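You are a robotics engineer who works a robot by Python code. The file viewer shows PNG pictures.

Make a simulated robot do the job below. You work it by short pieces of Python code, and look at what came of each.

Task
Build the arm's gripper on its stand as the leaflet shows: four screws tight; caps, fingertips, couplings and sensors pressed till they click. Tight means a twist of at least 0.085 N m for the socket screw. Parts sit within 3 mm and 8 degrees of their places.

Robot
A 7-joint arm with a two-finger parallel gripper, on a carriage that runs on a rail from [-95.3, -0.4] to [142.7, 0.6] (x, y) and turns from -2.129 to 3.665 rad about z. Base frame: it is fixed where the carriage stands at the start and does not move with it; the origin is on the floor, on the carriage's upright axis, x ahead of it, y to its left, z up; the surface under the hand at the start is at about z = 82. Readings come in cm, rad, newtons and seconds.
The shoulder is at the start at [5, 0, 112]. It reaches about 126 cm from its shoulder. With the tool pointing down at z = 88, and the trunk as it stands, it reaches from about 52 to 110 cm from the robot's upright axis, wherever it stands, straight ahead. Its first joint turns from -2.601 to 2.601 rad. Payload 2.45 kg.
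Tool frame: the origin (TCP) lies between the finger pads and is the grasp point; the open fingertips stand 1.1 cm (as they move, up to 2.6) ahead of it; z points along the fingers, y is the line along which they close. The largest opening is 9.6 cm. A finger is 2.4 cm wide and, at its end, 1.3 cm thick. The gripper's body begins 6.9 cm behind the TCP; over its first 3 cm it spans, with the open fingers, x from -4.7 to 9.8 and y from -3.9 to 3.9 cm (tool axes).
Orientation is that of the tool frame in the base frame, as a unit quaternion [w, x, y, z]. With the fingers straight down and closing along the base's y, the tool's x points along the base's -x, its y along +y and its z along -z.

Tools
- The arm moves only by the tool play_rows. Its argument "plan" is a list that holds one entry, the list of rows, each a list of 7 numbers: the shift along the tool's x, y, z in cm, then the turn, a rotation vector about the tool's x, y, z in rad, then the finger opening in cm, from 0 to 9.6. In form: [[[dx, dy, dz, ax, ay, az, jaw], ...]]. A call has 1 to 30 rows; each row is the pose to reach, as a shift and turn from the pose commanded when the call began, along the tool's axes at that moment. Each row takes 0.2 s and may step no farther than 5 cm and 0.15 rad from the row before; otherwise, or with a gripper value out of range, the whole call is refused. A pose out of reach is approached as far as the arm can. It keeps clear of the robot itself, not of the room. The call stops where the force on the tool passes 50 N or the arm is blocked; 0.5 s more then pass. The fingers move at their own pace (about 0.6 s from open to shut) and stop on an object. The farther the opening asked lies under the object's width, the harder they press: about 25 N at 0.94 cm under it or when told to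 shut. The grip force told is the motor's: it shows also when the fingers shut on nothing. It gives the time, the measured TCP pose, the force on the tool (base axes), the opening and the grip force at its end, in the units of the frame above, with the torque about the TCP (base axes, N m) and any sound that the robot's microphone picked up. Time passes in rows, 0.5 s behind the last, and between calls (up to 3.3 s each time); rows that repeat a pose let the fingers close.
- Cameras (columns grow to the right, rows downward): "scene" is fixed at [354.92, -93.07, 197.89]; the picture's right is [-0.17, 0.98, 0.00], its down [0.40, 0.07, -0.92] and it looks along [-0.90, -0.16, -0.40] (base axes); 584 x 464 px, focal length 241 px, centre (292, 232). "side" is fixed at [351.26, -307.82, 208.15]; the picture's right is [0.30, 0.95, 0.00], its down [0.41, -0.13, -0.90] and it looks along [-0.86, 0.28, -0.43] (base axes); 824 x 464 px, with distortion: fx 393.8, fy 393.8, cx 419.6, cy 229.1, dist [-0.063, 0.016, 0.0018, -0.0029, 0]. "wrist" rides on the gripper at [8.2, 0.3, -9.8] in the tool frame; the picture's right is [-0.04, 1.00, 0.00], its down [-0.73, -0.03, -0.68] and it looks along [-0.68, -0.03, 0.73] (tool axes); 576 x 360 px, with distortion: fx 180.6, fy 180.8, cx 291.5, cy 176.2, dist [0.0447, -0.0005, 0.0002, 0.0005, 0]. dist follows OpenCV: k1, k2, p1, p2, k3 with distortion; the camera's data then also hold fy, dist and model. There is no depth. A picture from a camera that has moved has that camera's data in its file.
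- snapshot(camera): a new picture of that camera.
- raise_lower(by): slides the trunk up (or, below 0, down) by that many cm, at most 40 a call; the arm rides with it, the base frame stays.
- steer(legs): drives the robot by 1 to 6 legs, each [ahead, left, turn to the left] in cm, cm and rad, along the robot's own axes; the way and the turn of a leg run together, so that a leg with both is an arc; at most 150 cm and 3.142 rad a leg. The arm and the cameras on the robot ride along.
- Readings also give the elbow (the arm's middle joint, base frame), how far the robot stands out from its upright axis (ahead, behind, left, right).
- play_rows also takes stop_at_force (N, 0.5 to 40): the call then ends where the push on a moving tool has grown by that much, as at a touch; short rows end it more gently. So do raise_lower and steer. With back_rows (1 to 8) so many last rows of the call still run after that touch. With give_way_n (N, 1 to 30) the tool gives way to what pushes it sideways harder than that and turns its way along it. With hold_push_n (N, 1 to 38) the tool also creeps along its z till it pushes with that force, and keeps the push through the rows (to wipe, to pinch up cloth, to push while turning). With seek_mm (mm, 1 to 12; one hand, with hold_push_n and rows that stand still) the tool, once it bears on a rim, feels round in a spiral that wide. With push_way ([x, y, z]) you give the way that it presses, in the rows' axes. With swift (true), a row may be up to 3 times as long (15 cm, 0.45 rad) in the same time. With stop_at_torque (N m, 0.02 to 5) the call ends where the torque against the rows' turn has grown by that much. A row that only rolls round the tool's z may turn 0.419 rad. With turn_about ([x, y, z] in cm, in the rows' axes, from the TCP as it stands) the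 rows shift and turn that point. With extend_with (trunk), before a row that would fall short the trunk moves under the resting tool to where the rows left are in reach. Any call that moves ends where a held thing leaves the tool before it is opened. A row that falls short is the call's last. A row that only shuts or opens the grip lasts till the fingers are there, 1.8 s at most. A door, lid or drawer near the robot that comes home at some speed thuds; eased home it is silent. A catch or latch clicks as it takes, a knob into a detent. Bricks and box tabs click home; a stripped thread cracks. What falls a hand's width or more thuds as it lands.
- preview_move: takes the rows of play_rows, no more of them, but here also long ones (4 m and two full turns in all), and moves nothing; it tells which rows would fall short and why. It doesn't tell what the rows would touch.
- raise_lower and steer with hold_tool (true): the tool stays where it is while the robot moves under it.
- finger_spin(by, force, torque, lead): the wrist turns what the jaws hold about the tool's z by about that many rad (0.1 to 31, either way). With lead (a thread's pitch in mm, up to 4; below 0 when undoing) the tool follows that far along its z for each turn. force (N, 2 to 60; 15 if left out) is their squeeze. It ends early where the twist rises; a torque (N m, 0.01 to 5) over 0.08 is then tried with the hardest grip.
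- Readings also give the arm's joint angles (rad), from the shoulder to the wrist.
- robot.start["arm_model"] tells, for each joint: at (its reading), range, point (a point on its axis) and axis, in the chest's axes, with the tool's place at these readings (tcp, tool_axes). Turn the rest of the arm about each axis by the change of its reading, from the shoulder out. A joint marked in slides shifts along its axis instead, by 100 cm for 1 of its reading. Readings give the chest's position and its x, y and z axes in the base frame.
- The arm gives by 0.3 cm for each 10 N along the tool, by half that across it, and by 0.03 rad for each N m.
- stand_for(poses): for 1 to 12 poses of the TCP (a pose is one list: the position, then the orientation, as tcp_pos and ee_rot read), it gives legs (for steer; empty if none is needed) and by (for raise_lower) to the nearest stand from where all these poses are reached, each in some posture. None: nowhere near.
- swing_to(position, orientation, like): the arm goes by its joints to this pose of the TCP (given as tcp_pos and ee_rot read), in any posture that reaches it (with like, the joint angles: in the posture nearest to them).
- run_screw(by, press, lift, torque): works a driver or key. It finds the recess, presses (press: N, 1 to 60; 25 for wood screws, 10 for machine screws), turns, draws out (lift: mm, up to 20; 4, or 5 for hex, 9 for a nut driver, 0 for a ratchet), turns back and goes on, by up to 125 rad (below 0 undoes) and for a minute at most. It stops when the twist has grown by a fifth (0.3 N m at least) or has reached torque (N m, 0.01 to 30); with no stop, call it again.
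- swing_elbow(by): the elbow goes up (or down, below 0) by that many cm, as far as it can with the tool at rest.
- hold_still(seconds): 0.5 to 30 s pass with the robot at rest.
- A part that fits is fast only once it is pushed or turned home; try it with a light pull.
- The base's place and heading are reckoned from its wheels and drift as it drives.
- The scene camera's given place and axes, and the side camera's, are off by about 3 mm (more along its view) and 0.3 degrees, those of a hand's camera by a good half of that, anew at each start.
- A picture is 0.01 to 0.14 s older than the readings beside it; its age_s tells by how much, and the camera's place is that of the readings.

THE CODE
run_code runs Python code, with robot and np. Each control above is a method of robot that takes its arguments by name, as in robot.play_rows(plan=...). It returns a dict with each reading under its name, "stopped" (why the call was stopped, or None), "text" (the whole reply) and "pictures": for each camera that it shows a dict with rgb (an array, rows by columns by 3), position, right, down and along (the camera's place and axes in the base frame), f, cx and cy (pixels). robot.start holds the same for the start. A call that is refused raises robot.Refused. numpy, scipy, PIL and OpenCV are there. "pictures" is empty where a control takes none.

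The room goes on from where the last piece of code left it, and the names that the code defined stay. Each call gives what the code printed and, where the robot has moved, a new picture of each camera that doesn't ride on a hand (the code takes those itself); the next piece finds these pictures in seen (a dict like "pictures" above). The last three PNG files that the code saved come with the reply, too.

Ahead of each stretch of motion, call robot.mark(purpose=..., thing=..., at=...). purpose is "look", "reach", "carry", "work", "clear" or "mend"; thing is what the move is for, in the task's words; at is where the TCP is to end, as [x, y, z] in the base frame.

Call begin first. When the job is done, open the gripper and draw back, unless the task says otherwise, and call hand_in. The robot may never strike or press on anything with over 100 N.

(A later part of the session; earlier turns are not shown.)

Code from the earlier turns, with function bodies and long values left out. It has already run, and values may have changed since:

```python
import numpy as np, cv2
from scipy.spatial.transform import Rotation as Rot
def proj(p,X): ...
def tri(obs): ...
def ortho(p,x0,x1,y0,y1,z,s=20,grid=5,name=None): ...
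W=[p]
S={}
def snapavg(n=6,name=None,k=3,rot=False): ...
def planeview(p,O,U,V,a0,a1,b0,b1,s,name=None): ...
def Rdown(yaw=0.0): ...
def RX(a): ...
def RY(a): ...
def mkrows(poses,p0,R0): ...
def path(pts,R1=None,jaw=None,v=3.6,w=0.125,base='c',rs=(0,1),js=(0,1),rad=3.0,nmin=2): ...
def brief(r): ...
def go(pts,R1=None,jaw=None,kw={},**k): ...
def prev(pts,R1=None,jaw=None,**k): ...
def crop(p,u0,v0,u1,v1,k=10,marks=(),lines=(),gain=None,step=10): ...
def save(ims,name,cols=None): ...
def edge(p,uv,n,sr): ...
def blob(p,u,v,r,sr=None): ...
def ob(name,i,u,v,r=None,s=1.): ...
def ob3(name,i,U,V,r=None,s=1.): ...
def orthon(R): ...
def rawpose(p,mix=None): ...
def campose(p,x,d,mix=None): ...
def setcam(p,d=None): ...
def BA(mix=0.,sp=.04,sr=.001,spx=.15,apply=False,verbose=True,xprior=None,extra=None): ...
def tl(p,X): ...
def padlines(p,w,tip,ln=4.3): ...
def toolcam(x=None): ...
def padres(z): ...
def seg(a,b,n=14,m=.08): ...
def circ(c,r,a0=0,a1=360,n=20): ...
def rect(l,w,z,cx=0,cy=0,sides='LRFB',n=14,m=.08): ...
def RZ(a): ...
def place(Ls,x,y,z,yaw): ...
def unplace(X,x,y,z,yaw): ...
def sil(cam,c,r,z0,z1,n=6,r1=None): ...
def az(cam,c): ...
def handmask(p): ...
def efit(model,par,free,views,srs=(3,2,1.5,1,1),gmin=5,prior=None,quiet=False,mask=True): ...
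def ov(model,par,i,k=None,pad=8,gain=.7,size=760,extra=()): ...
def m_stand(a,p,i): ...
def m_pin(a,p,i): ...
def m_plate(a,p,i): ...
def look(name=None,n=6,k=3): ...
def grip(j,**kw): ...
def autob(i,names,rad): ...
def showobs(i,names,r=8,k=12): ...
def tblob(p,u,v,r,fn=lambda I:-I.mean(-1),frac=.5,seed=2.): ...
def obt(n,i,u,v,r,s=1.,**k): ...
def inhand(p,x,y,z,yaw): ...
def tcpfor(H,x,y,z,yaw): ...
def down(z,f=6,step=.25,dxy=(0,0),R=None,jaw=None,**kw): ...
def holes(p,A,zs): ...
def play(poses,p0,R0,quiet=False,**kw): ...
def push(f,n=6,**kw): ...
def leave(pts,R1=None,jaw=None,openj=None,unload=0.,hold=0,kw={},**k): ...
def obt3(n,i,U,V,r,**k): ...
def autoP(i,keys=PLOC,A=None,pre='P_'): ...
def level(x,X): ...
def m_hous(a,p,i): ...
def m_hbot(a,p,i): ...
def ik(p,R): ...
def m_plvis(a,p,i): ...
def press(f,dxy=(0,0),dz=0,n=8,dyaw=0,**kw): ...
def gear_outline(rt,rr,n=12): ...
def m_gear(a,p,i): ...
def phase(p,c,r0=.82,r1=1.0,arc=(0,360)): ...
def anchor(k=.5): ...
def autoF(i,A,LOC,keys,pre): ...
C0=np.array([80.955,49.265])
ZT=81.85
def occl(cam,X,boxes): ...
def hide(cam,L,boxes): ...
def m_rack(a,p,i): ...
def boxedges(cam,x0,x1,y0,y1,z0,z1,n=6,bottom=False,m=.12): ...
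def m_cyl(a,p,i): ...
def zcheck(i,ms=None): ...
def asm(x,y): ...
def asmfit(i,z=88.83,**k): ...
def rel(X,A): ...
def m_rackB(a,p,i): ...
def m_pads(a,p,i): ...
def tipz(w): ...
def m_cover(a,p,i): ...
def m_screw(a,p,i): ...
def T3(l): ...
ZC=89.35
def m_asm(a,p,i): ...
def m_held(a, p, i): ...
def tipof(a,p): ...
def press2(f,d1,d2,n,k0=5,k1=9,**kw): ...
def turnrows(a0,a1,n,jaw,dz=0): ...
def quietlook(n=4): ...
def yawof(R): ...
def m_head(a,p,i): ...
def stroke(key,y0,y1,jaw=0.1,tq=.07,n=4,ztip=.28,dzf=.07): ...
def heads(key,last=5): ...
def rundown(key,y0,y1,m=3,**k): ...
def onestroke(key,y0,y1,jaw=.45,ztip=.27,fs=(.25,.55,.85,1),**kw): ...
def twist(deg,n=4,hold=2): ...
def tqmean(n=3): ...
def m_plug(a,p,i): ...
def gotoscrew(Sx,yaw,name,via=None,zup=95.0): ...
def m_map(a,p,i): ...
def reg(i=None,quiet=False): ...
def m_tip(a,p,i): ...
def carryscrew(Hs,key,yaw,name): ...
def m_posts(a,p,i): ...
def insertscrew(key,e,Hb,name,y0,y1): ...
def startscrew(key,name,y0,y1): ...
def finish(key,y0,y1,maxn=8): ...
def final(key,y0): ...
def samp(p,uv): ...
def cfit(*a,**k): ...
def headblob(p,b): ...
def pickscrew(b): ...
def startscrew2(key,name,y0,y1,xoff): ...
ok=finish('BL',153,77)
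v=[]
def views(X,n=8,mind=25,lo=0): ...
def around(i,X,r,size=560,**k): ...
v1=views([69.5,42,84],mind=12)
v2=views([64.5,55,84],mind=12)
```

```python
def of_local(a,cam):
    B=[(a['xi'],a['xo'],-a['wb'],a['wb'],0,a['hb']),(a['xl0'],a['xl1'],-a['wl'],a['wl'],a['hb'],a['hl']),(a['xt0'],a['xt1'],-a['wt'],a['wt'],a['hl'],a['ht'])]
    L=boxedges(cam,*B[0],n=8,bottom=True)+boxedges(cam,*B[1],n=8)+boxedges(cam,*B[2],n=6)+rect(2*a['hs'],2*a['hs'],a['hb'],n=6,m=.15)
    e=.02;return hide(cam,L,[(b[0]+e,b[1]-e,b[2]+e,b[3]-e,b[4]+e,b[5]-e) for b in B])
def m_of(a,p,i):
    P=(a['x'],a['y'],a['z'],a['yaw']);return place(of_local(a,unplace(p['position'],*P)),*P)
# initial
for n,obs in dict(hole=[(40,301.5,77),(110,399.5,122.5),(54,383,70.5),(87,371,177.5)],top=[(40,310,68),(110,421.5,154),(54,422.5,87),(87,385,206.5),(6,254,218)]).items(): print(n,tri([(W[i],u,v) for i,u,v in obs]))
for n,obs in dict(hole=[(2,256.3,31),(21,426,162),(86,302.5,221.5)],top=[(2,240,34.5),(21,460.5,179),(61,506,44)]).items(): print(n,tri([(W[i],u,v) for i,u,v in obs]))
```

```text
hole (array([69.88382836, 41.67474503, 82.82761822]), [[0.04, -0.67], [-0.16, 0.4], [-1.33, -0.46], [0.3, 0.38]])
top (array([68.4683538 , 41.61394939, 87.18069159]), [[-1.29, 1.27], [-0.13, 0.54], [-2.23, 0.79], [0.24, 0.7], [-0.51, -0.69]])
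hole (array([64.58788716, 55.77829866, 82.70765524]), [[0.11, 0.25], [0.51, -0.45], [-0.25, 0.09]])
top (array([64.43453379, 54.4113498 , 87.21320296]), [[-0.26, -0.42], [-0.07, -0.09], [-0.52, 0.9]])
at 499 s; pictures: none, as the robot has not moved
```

```python
OF=dict(z=ZT,xi=-1.7,xo=1.1,wb=1.1,hb=.9,hs=.53,xl0=-1.7,xl1=-1.1,wl=.8,hl=4.4,xt0=-1.62,xt1=-1.18,wt=.5,ht=5.35)
O1=dict(OF,x=69.88,y=41.68,yaw=2.5);O2=dict(OF,x=64.59,y=55.78,yaw=84)
V1=[40,54,110,87,6,100];V2=[2,21,61,86,14]
O1=efit(m_of,O1,'x y yaw',V1,srs=(2.5,2,1.5));O2=efit(m_of,O2,'x y yaw',V2,srs=(2.5,2,1.5))
sh='xi xo wb hb hs xl0 xl1 wl hl xt0 xt1 wt ht'
O1=efit(m_of,O1,'x y yaw '+sh,V1,srs=(1.5,1.2,1,1));O2=efit(m_of,O2,'x y yaw '+sh,V2,srs=(1.5,1.2,1,1))
save([ov(m_of,O1,i,size=600,gain=None) for i in V1],'a.png',3);save([ov(m_of,O2,i,size=600,gain=None) for i in V2],'b.png',3)
```

```text
x=69.829(0.002) y=41.676(0.002) yaw=1.877(0.102) | n 776 rms 0.34
x=64.584(0.002) y=55.777(0.003) yaw=82.670(0.115) | n 521 rms 0.33
x=69.836(0.007) y=41.671(0.002) yaw=1.977(0.104) xi=-1.693(0.008) xo=1.083(0.008) wb=1.071(0.003) hb=0.941(0.007) hs=0.540(0.004) xl0=-1.692(0.008) xl1=-1.151(0.013) wl=0.791(0.003) hl=4.311(0.010) xt0=-1.595(0.009) xt1=-1.160(0.011) wt=0.481(0.003) ht=5.382(0.007) | n 720 rms 0.29
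x=64.583(0.002) y=55.768(0.005) yaw=82.099(0.111) xi=-1.709(0.008) xo=1.087(0.007) wb=1.074(0.002) hb=0.935(0.004) hs=0.531(0.003) xl0=-1.585(0.010) xl1=-1.067(0.011) wl=0.796(0.003) hl=4.316(0.007) xt0=-1.556(0.008) xt1=-1.140(0.009) wt=0.495(0.003) ht=5.387(0.006) | n 505 rms 0.24
at 499 s; pictures: a.png, b.png
```

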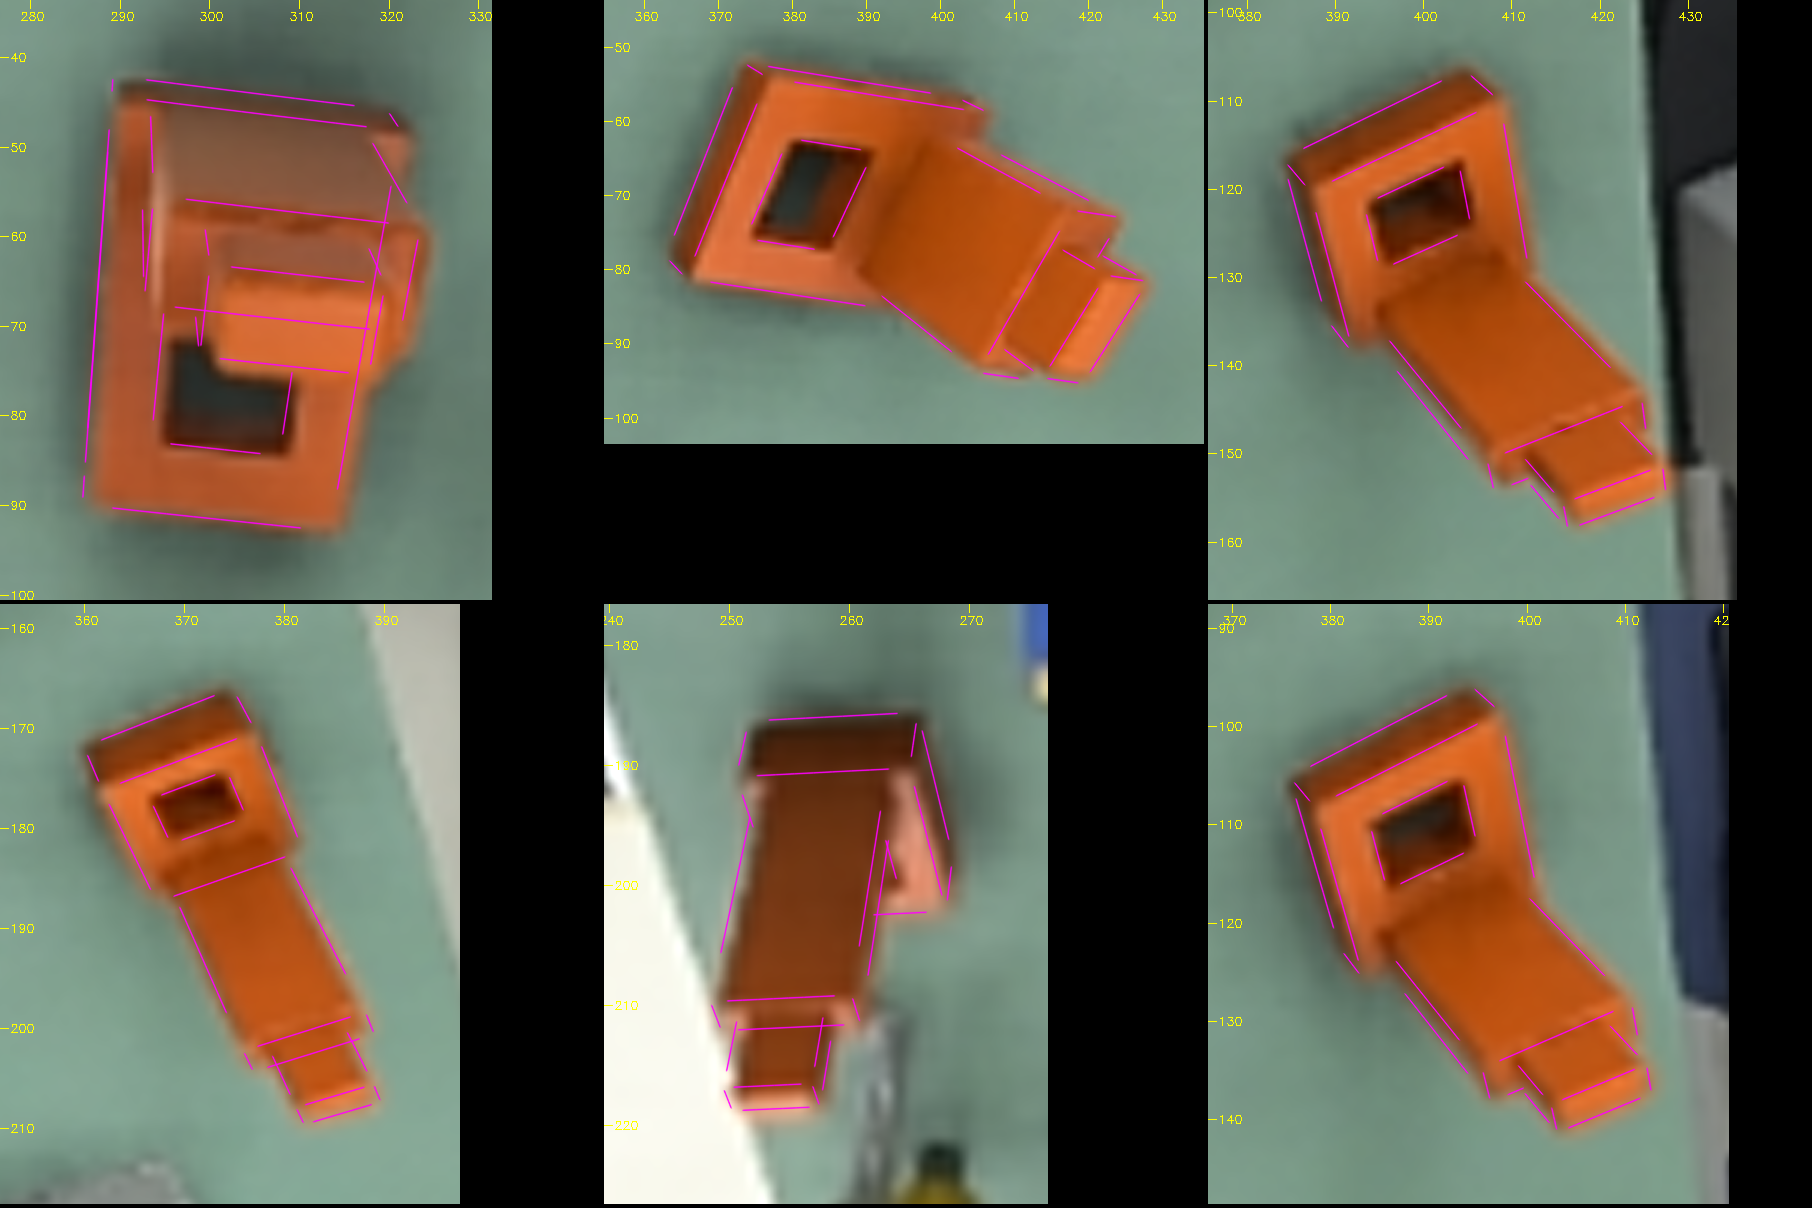

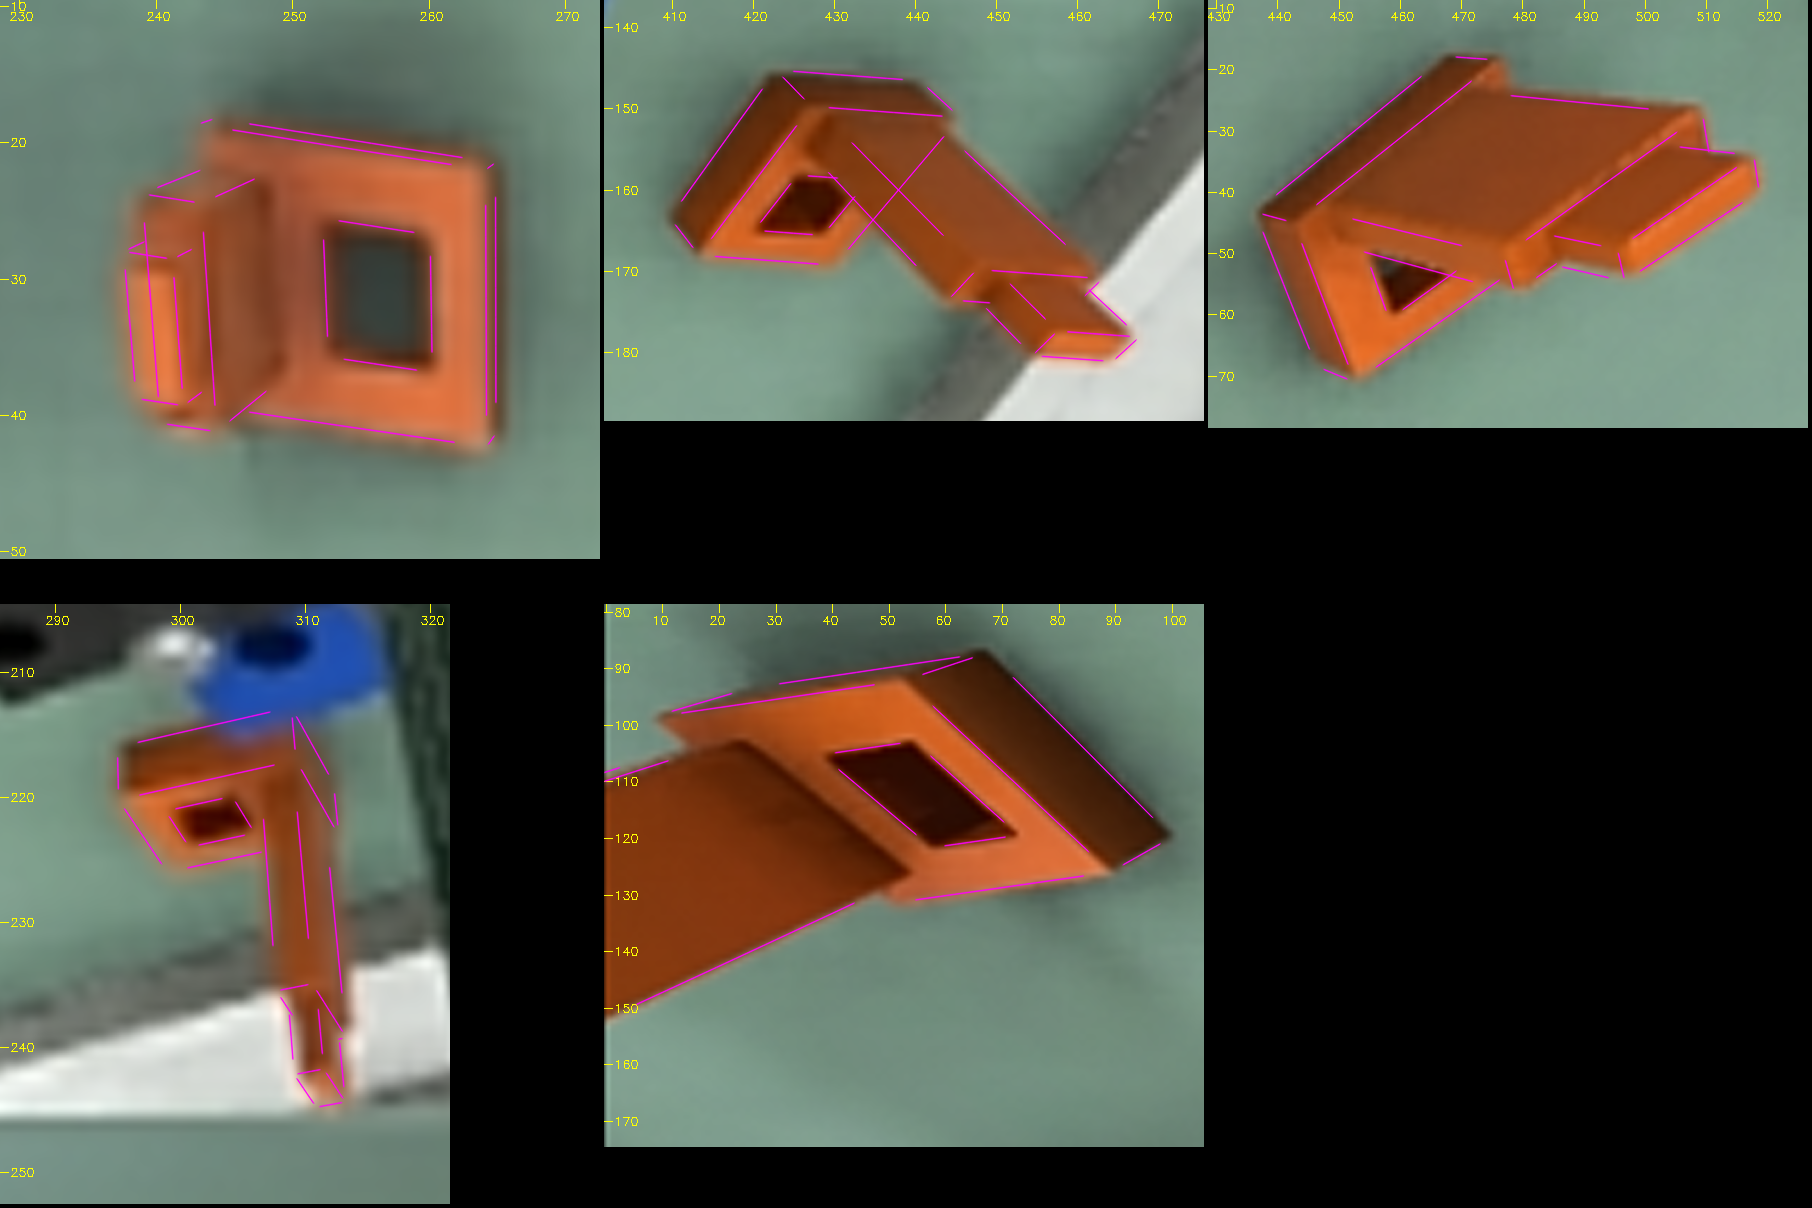

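```python
OF=dict(z=ZT,xi=-1.7,xo=1.085,wb=1.072,hb=.938,hs=.535,xl0=-1.61,xl1=-1.08,wl=.795,hl=4.313,xt0=-1.56,xt1=-1.14,wt=.49,ht=5.385)
O1={**O1,**OF};O2={**O2,**OF}
def m_posts2(a,p,i):
    out=[]
    for sx in(-1,1):
        c=asm(a['l'] if sx<0 else a['r'],a['yl'] if sx<0 else a['yr']);cam=np.array(p['position'])-[*c,0];A=az(cam,[0,0]);h=a['h']
        L=boxedges(cam,-h,h,-h,h,ZC+.1,ZC+a['zp'])+sil(cam,[0,0],a['rp'],ZC+1.2,ZC+a['zt']-.15,5)+boxedges(cam,-.79,.79,-.63,.63,ZC,ZC+a['zb'])
        L=hide(cam,L,[(-h+.02,h-.02,-h+.02,h-.02,ZC,ZC+a['zp']-.02),(-.3,.3,-.3,.3,ZC+1.06,ZC+2.1)]);out+=[l+[*c,0] for l in L]
    return out
PO=dict(l=-2.55,r=2.49,yl=0,yr=0,h=.485,zp=1.06,zt=2.15,rp=.37,zb=.1)
n=len(W)-1;print(n)
for i in [84,90,95,100,102,105,110,n]: 
    print(i,round(yawof(W[i]['TR'])),end=' ');b=efit(m_posts2,PO,'l r yl yr',[i],srs=(1.5,1,1))
save([ov(m_posts2,PO,i,size=900,gain=None) for i in (100,102,n)],'a.png')
```

```text
112
84 153 l=-2.524(0.020) r=2.490(3.333) yl=0.114(0.013) yr=0.000(3.333) | n 21 rms 0.28
90 153 l=-2.386(0.014) r=2.490(3.333) yl=0.033(0.009) yr=0.000(3.333) | n 40 rms 0.28
95 153 l=-2.342(0.015) r=2.497(2.807) yl=0.003(0.009) yr=0.009(1.798) | n 37 rms 0.26
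100 153 l=-2.486(0.009) r=2.441(0.004) yl=-0.014(0.005) yr=-0.019(0.004) | n 90 rms 0.29
102 77 l=-2.501(0.006) r=2.407(0.009) yl=0.063(0.006) yr=0.031(0.006) | n 73 rms 0.25
105 153 l=-2.460(0.008) r=2.533(0.003) yl=0.058(0.005) yr=0.025(0.005) | n 80 rms 0.30
110 153 l=-2.473(0.007) r=2.484(0.004) yl=0.060(0.005) yr=-0.006(0.006) | n 74 rms 0.29
112 153 l=-2.560(0.008) r=2.444(0.003) yl=0.032(0.005) yr=0.065(0.004) | n 85 rms 0.28
at 499 s; pictures: none, as the robot has not moved
```

```python
import os
print(os.getcwd())
ims=[]
for i in (100,102,112):
    for sx in(-1,1):
        m=lambda a,p,i,sx=sx:[l for l in m_posts2(a,p,i)][(0 if sx<0 else 18):(18 if sx<0 else 36)]
        try: ims.append(ov(m,PO,i,size=600,gain=None,pad=10))
        except Exception as ex: print(i,sx,ex)
save(ims,'c.png',3)
```

```text
/workdir/runs/start0
at 499 s; pictures: c.png
```

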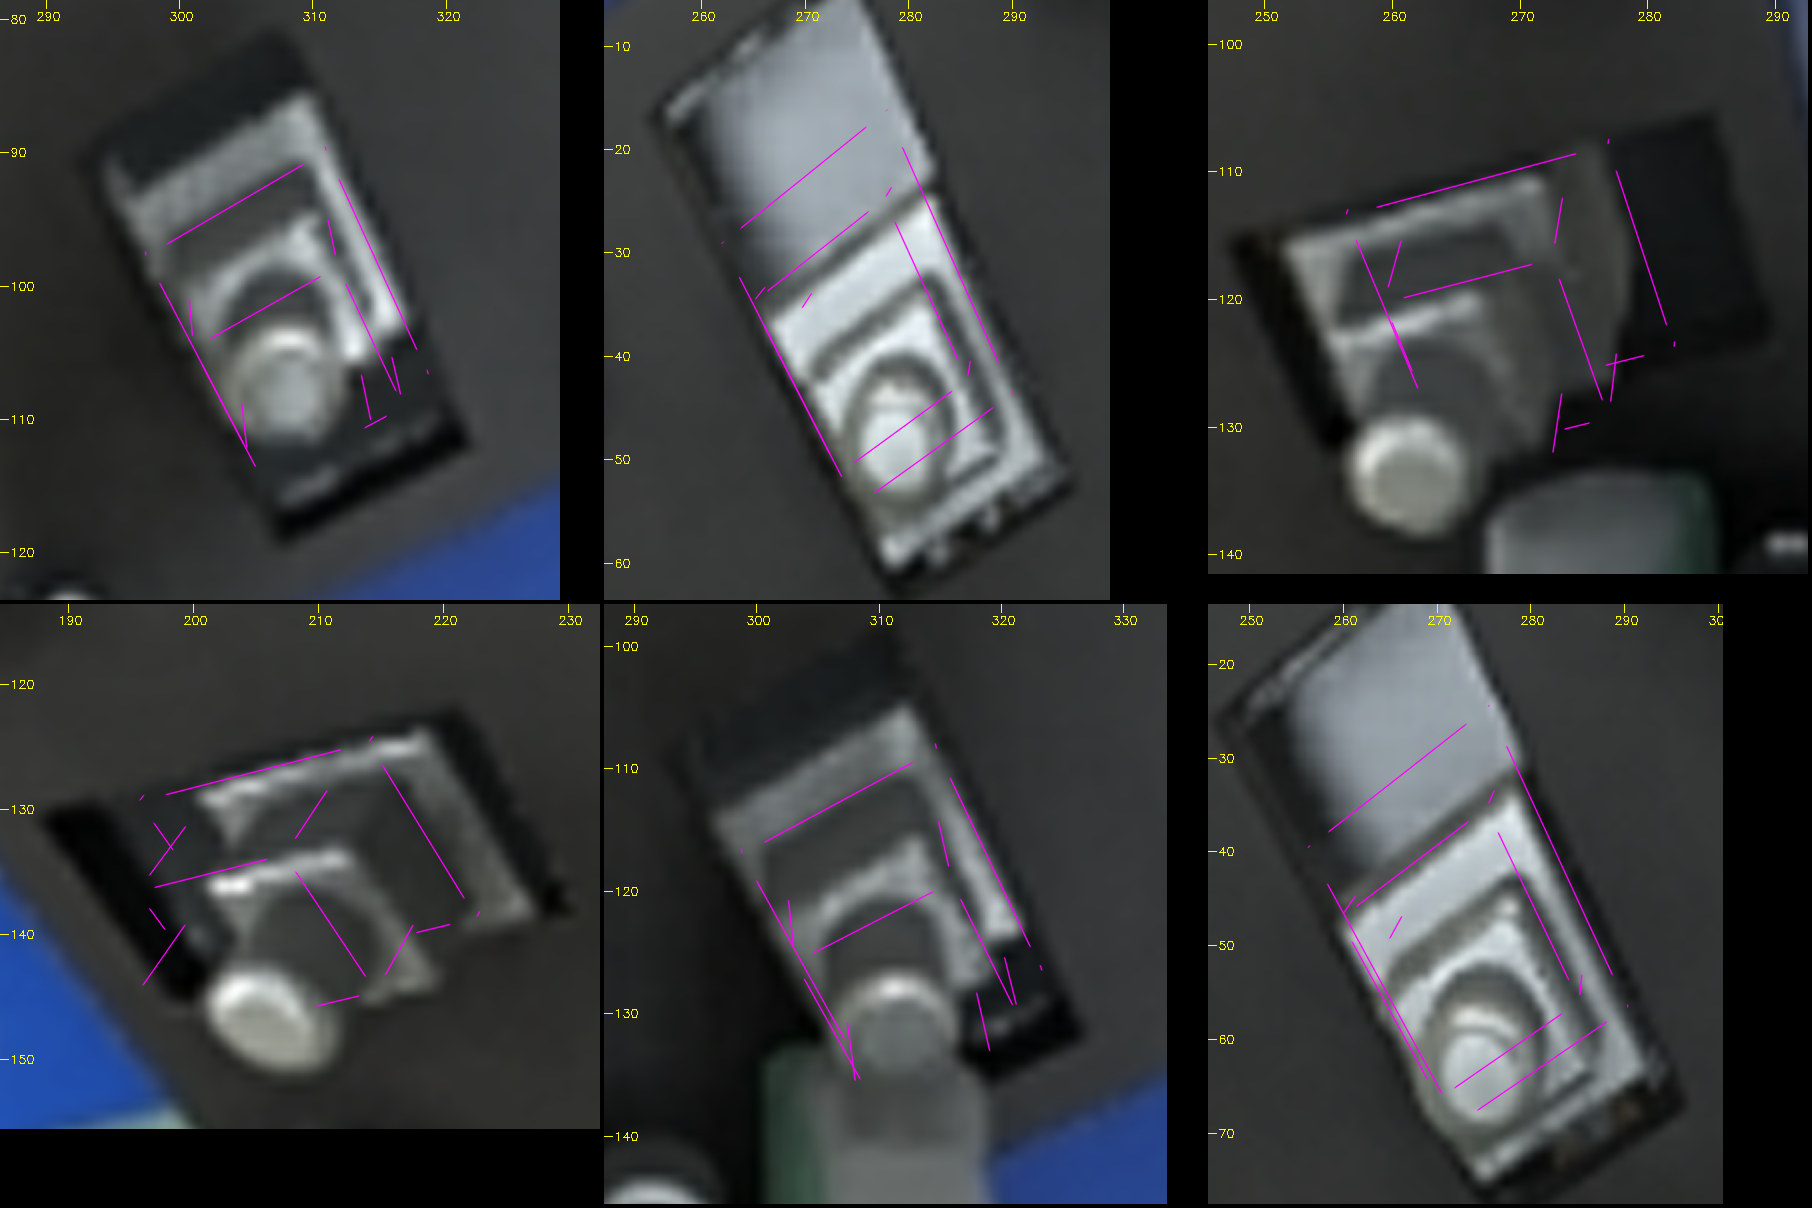

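```python
for i in (100,102,105,110,112):
    best=None
    b=efit(m_posts2,dict(PO,l=-2.15,r=2.15),'l r yl yr',[i],srs=(2,1.5,1,1))
ims=[]
for i in (61,62,66,67,68,70,72,75,78,79,83,84,85,86,90,95,100,112):
    im=ortho(W[i],C0[0]-5,C0[0]+5,C0[1]-2,C0[1]+2,ZC+2.1,s=45,grid=0)
    for x in(-2.5,2.5): cv2.circle(im,(int((x+5)*45),90),16,(255,0,255),1)
    cv2.putText(im,'W%d'%i,(5,20),0,.7,(255,255,0),2);ims.append(im)
save(ims,'d.png',4)
```

```text
l=-2.202(0.007) r=2.095(0.004) yl=-0.002(0.004) yr=-0.021(0.004) | n 114 rms 0.28
l=-2.141(0.005) r=2.084(0.006) yl=0.081(0.006) yr=0.040(0.005) | n 98 rms 0.26
l=-2.172(0.006) r=2.066(0.004) yl=0.052(0.004) yr=0.052(0.004) | n 106 rms 0.24
l=-2.174(0.006) r=2.143(0.003) yl=0.052(0.003) yr=0.057(0.004) | n 107 rms 0.26
l=-2.250(0.006) r=2.104(0.004) yl=0.029(0.004) yr=0.067(0.004) | n 108 rms 0.28
at 499 s; pictures: d.png
```

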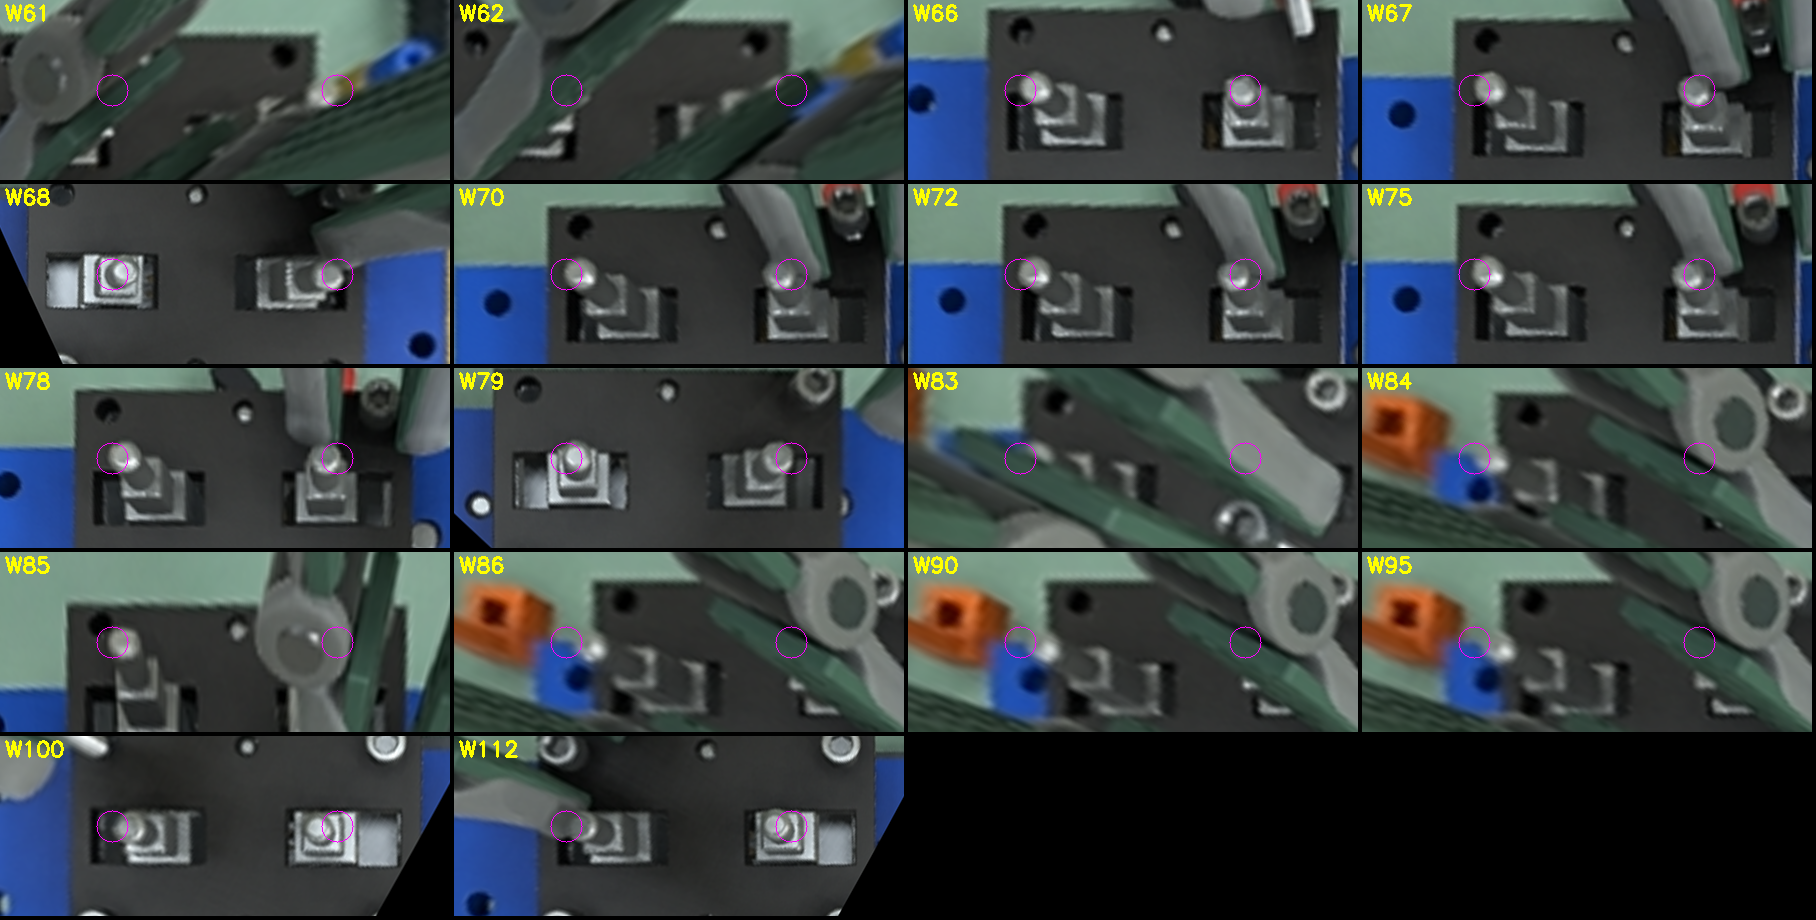

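```python
def m_post(a,p,i):
    c=asm(a['x'],a['y']);cam=np.array(p['position'])-[*c,0];A=az(cam,[0,0]);h=a['h']
    L=boxedges(cam,-h,h,-h,h,ZC+a['zb'],ZC+a['zp'],bottom=True)+boxedges(cam,-a['bx'],a['bx'],-a['by'],a['by'],ZC,ZC+a['zb'])[::2]
    L=hide(cam,L,[(-h,h,-h,h,ZC,ZC+a['zp']),(-.36,.36,-.36,.36,ZC+1.0,ZC+a['zt'])])
    L+=[circ([0,0,ZC+a['zp']],a['rp'],A+110,A+250,8)]+[circ([0,0,ZC+a['zt']],a['rt'],A-70,A+70,8)]
    return [l+[*c,0] for l in L]
PS=dict(h=.485,zp=1.06,zt=2.0,rp=.37,rt=.36,zb=.1,bx=.79,by=.63)
vv=[100,101,102,104,106,108,110,111,112]
PR=efit(m_post,dict(PS,x=2.1,y=.03),'x y h zp zt rp rt zb bx by',vv,srs=(1.5,1,1,1))
PL=efit(m_post,dict(PS,x=-2.18,y=.03),'x y h zp zt rp rt zb bx by',vv,srs=(1.5,1,1,1))
save([ov(m_post,P,i,size=560,gain=None) for P in(PL,PR) for i in (100,102,112)],'e.png',3)
```

```text
x=2.064(0.001) y=0.036(0.002) h=0.482(0.001) zp=1.093(0.009) zt=1.956(0.017) rp=0.335(0.003) rt=0.365(0.005) zb=0.102(0.011) bx=0.773(0.002) by=0.613(0.003) | n 474 rms 0.26
x=-2.143(0.003) y=0.029(0.002) h=0.488(0.002) zp=1.159(0.010) zt=2.133(0.041) rp=0.347(0.004) rt=0.298(0.018) zb=0.170(0.009) bx=0.784(0.004) by=0.651(0.003) | n 508 rms 0.27
at 499 s; pictures: e.png
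```

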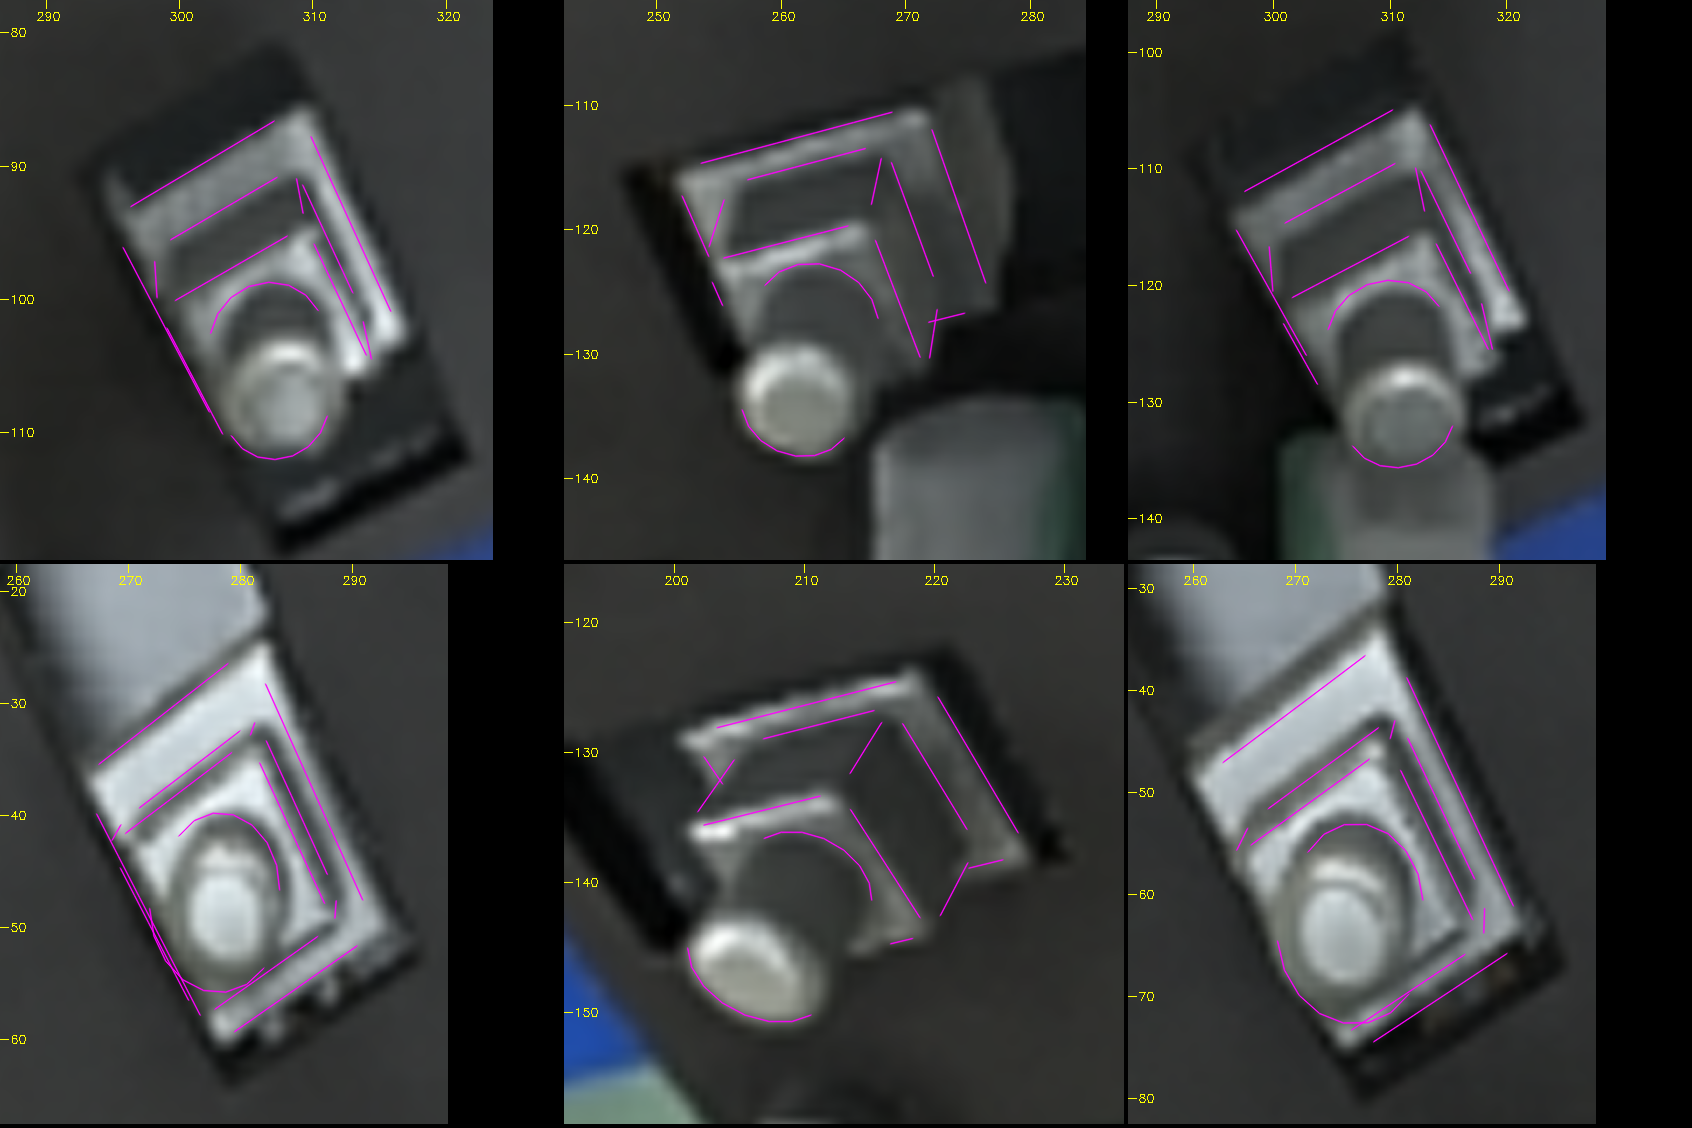

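```python
PS=dict(h=.485,zp=1.12,zt=2.04,rp=.345,rt=.33,zb=.13,bx=.78,by=.63)
def pw(a,X): return RZ(a['yaw'])@np.array(X,float)+[a['x'],a['y'],a['z']]
q=S['cp'].copy()
robot.mark(purpose="clear",thing="screw 4",at=[q[0],q[1],95])
leave([[q[0],q[1],95]],openj=1.6,v=2.5)
p=quietlook();anchor(.5);i=len(W)-1
PL=efit(m_post,dict(PS,x=-2.15,y=.03),'x y',[i],srs=(1.5,1,1));PR=efit(m_post,dict(PS,x=2.07,y=.03),'x y',[i],srs=(1.5,1,1))
b=efit(m_of,O2,'x y yaw',[i],srs=(2,1.5,1))
t=pw(O2,[-1.05,0,4.89])
robot.mark(purpose="reach",thing="orange finger",at=t.tolist())
go([[q[0]-3,q[1]+.7,95.3],[t[0]+.5,t[1],94],[t[0],t[1],90.6]],Rdown(O2['yaw']),jaw=3.0,rad=3.5,rs=(0,.8))
p=look('w.png');i=len(W)-1
b=efit(m_of,O2,'x y yaw',[i],srs=(2,1.5,1));save([ov(m_of,b,i,size=700,gain=None,pad=15)],'a.png')
```

```text
time_s: 500.1 | tcp_pos: [77.45, 51.69, 94.8] | ee_rot: [-0.001, 0.723, -0.691, -0.002] | force: [0.3, -0.6, 1.1] | wrist_torque: [0.0, -0.01, -0.01] | gripper_width: 1.58 | grip_force: 0.0 | joint angles: [-0.873, 1.637, 0.105, 0.105, 0.003, -1.635, -0.735] | joints allow a turn about the tool's z of: [3.665, -2.269]
  meas-cmd [ 0.1   0.09 -0.2 ] [ 0.0018 -0.0053  0.0173]
x=-2.252(0.005) y=0.052(0.004) | n 62 rms 0.23
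x=2.111(0.004) y=0.065(0.005) | n 64 rms 0.24
x=64.520(0.007) y=55.672(0.005) yaw=82.535(0.339) | n 127 rms 0.21
time_s: 502.0 | tcp_pos: [64.49, 54.8, 90.42] | ee_rot: [-0.001, -0.66, 0.751, -0.001] | force: [0.5, 0.4, -0.3] | wrist_torque: [0.0, -0.01, 0.02] | gripper_width: 2.97 | grip_force: 0.0 | joint angles: [-1.068, 1.573, 0.08, 0.08, 0.0, -1.576, -0.367] | joints allow a turn about the tool's z of: [3.316, -2.618]
  meas-cmd [ 0.05  0.07 -0.18] [-0.0028  0.0002  0.0091]
W 114 sd 3.57
  T [64.466 54.709 90.393] rot [-0.13  0.12 82.6 ] T-cmd [ 0.028 -0.02  -0.207]
x=64.461(0.007) y=55.794(0.006) yaw=84.214(0.311) | n 98 rms 0.24
at 502 s; pictures: scene, side, w.png, a.png
```

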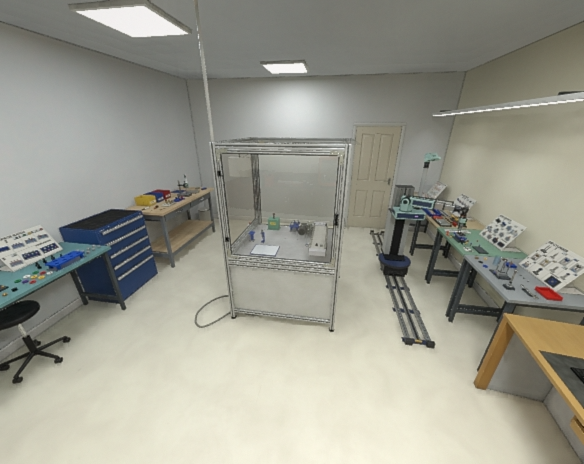

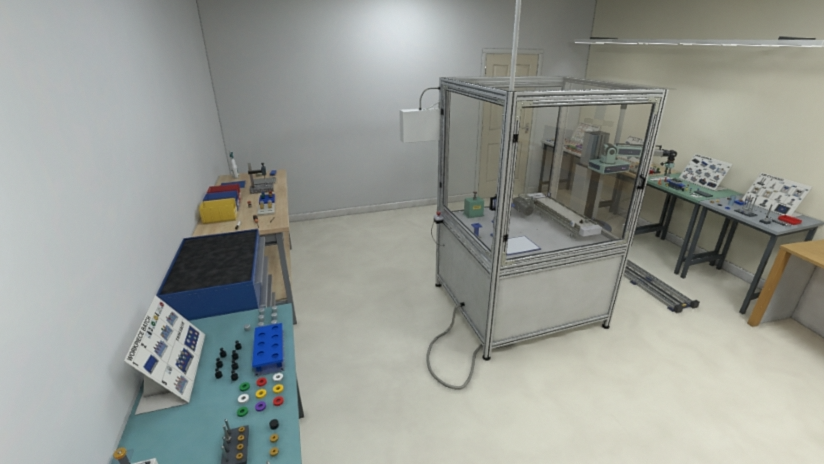

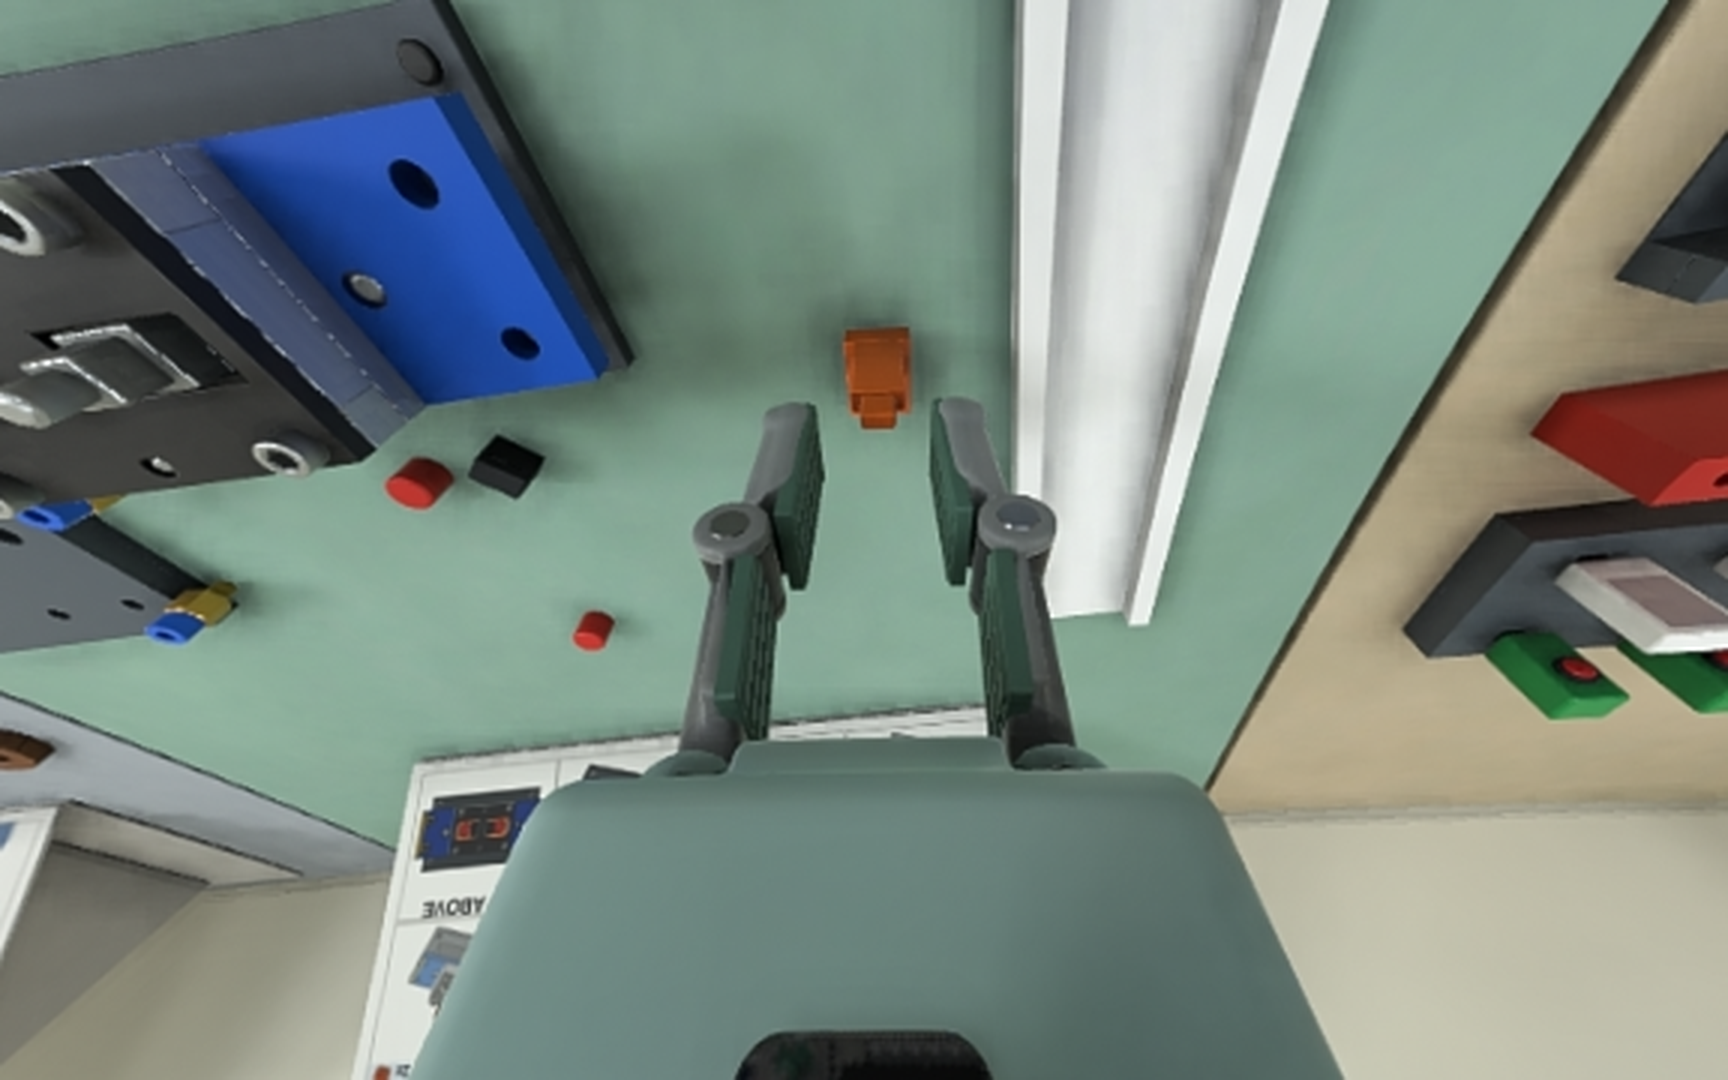

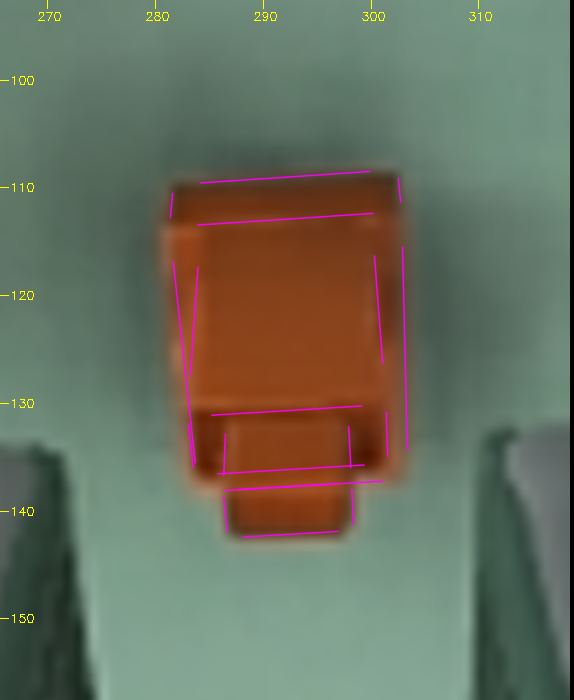

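```python
b=efit(m_of,dict(O2,yaw=82.5),'x y',[len(W)-1],srs=(2,1.5,1))
t=pw(b,[-1.05,0,4.85]);anchor(.5)
go([[t[0],t[1],88.5],t],Rdown(82.5),jaw=2.6,v=1.5,base='m')
p=look();i=len(W)-1
b2=efit(m_of,b,'x y yaw',[i],srs=(2,1.5,1),prior=dict(yaw=.3));H=inhand(p,b2['x'],b2['y'],b2['z'],b2['yaw']);print(H[0])
im=ov(m_of,b2,i,size=600,gain=None,pad=15)
if abs(H[0][1])<.25:
    grip(0.);p=look('w.png');i=len(W)-1
    b3=efit(m_of,b2,'x y yaw',[i],srs=(2,1.5,1),prior=dict(yaw=.5));H=inhand(p,b3['x'],b3['y'],b3['z'],b3['yaw']);print(H[0],np.degrees(Rot.from_matrix(H[1]).as_rotvec()))
    save([im,ov(m_of,b3,i,size=600,gain=None,pad=15)],'a.png')
```

```text
x=64.502(0.004) y=55.787(0.006) | n 96 rms 0.26
time_s: 503.3 | tcp_pos: [64.34, 54.85, 86.9] | ee_rot: [-0.001, -0.66, 0.751, -0.001] | force: [0.1, -0.8, -0.1] | wrist_torque: [-0.03, 0.02, 0.01] | gripper_width: 2.64 | grip_force: 0.1 | joint angles: [-1.07, 1.515, 0.08, 0.08, 0.0, -1.517, -0.363] | joints allow a turn about the tool's z of: [3.316, -2.618]
  meas-cmd [-0.01  0.09  0.1 ] [-0.0043  0.0002  0.0064]
W 115 sd 1.89
  T [64.31  54.723 86.854] rot [-0.18  0.13 82.63] T-cmd [-0.041 -0.038  0.051]
x=64.534(0.006) y=55.754(0.006) yaw=82.785(0.221) | n 95 rms 0.22
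[-1.06740848 -0.08580473  5.00050507]
time_s: 504.1 | tcp_pos: [64.33, 54.84, 86.89] | ee_rot: [0.0, -0.66, 0.751, 0.001] | force: [0.1, 0.4, 2.9] | mean force: [-0.1, -0.13, 0.9] | wrist_torque: [-0.03, -0.02, -0.04] | gripper_width: 1.6 | grip_force: 24.6 | joint angles: [-1.07, 1.513, 0.08, 0.08, 0.003, -1.511, -0.365] | joints allow a turn about the tool's z of: [3.316, -2.618]
  meas-cmd [-0.02  0.08  0.09] [0.0001 0.0013 0.0064]
W 116 sd 4.75
  T [64.269 54.72  86.833] rot [ 0.16 -0.05 82.61] T-cmd [-0.083 -0.041  0.03 ]
x=64.397(0.011) y=55.825(0.006) yaw=82.597(0.405) | n 56 rms 0.23
[-1.0999043   0.00759794  4.98594257] [   0.02727456 -179.86635874   -0.12866994]
at 504 s; pictures: scene, side, w.png, a.png
```

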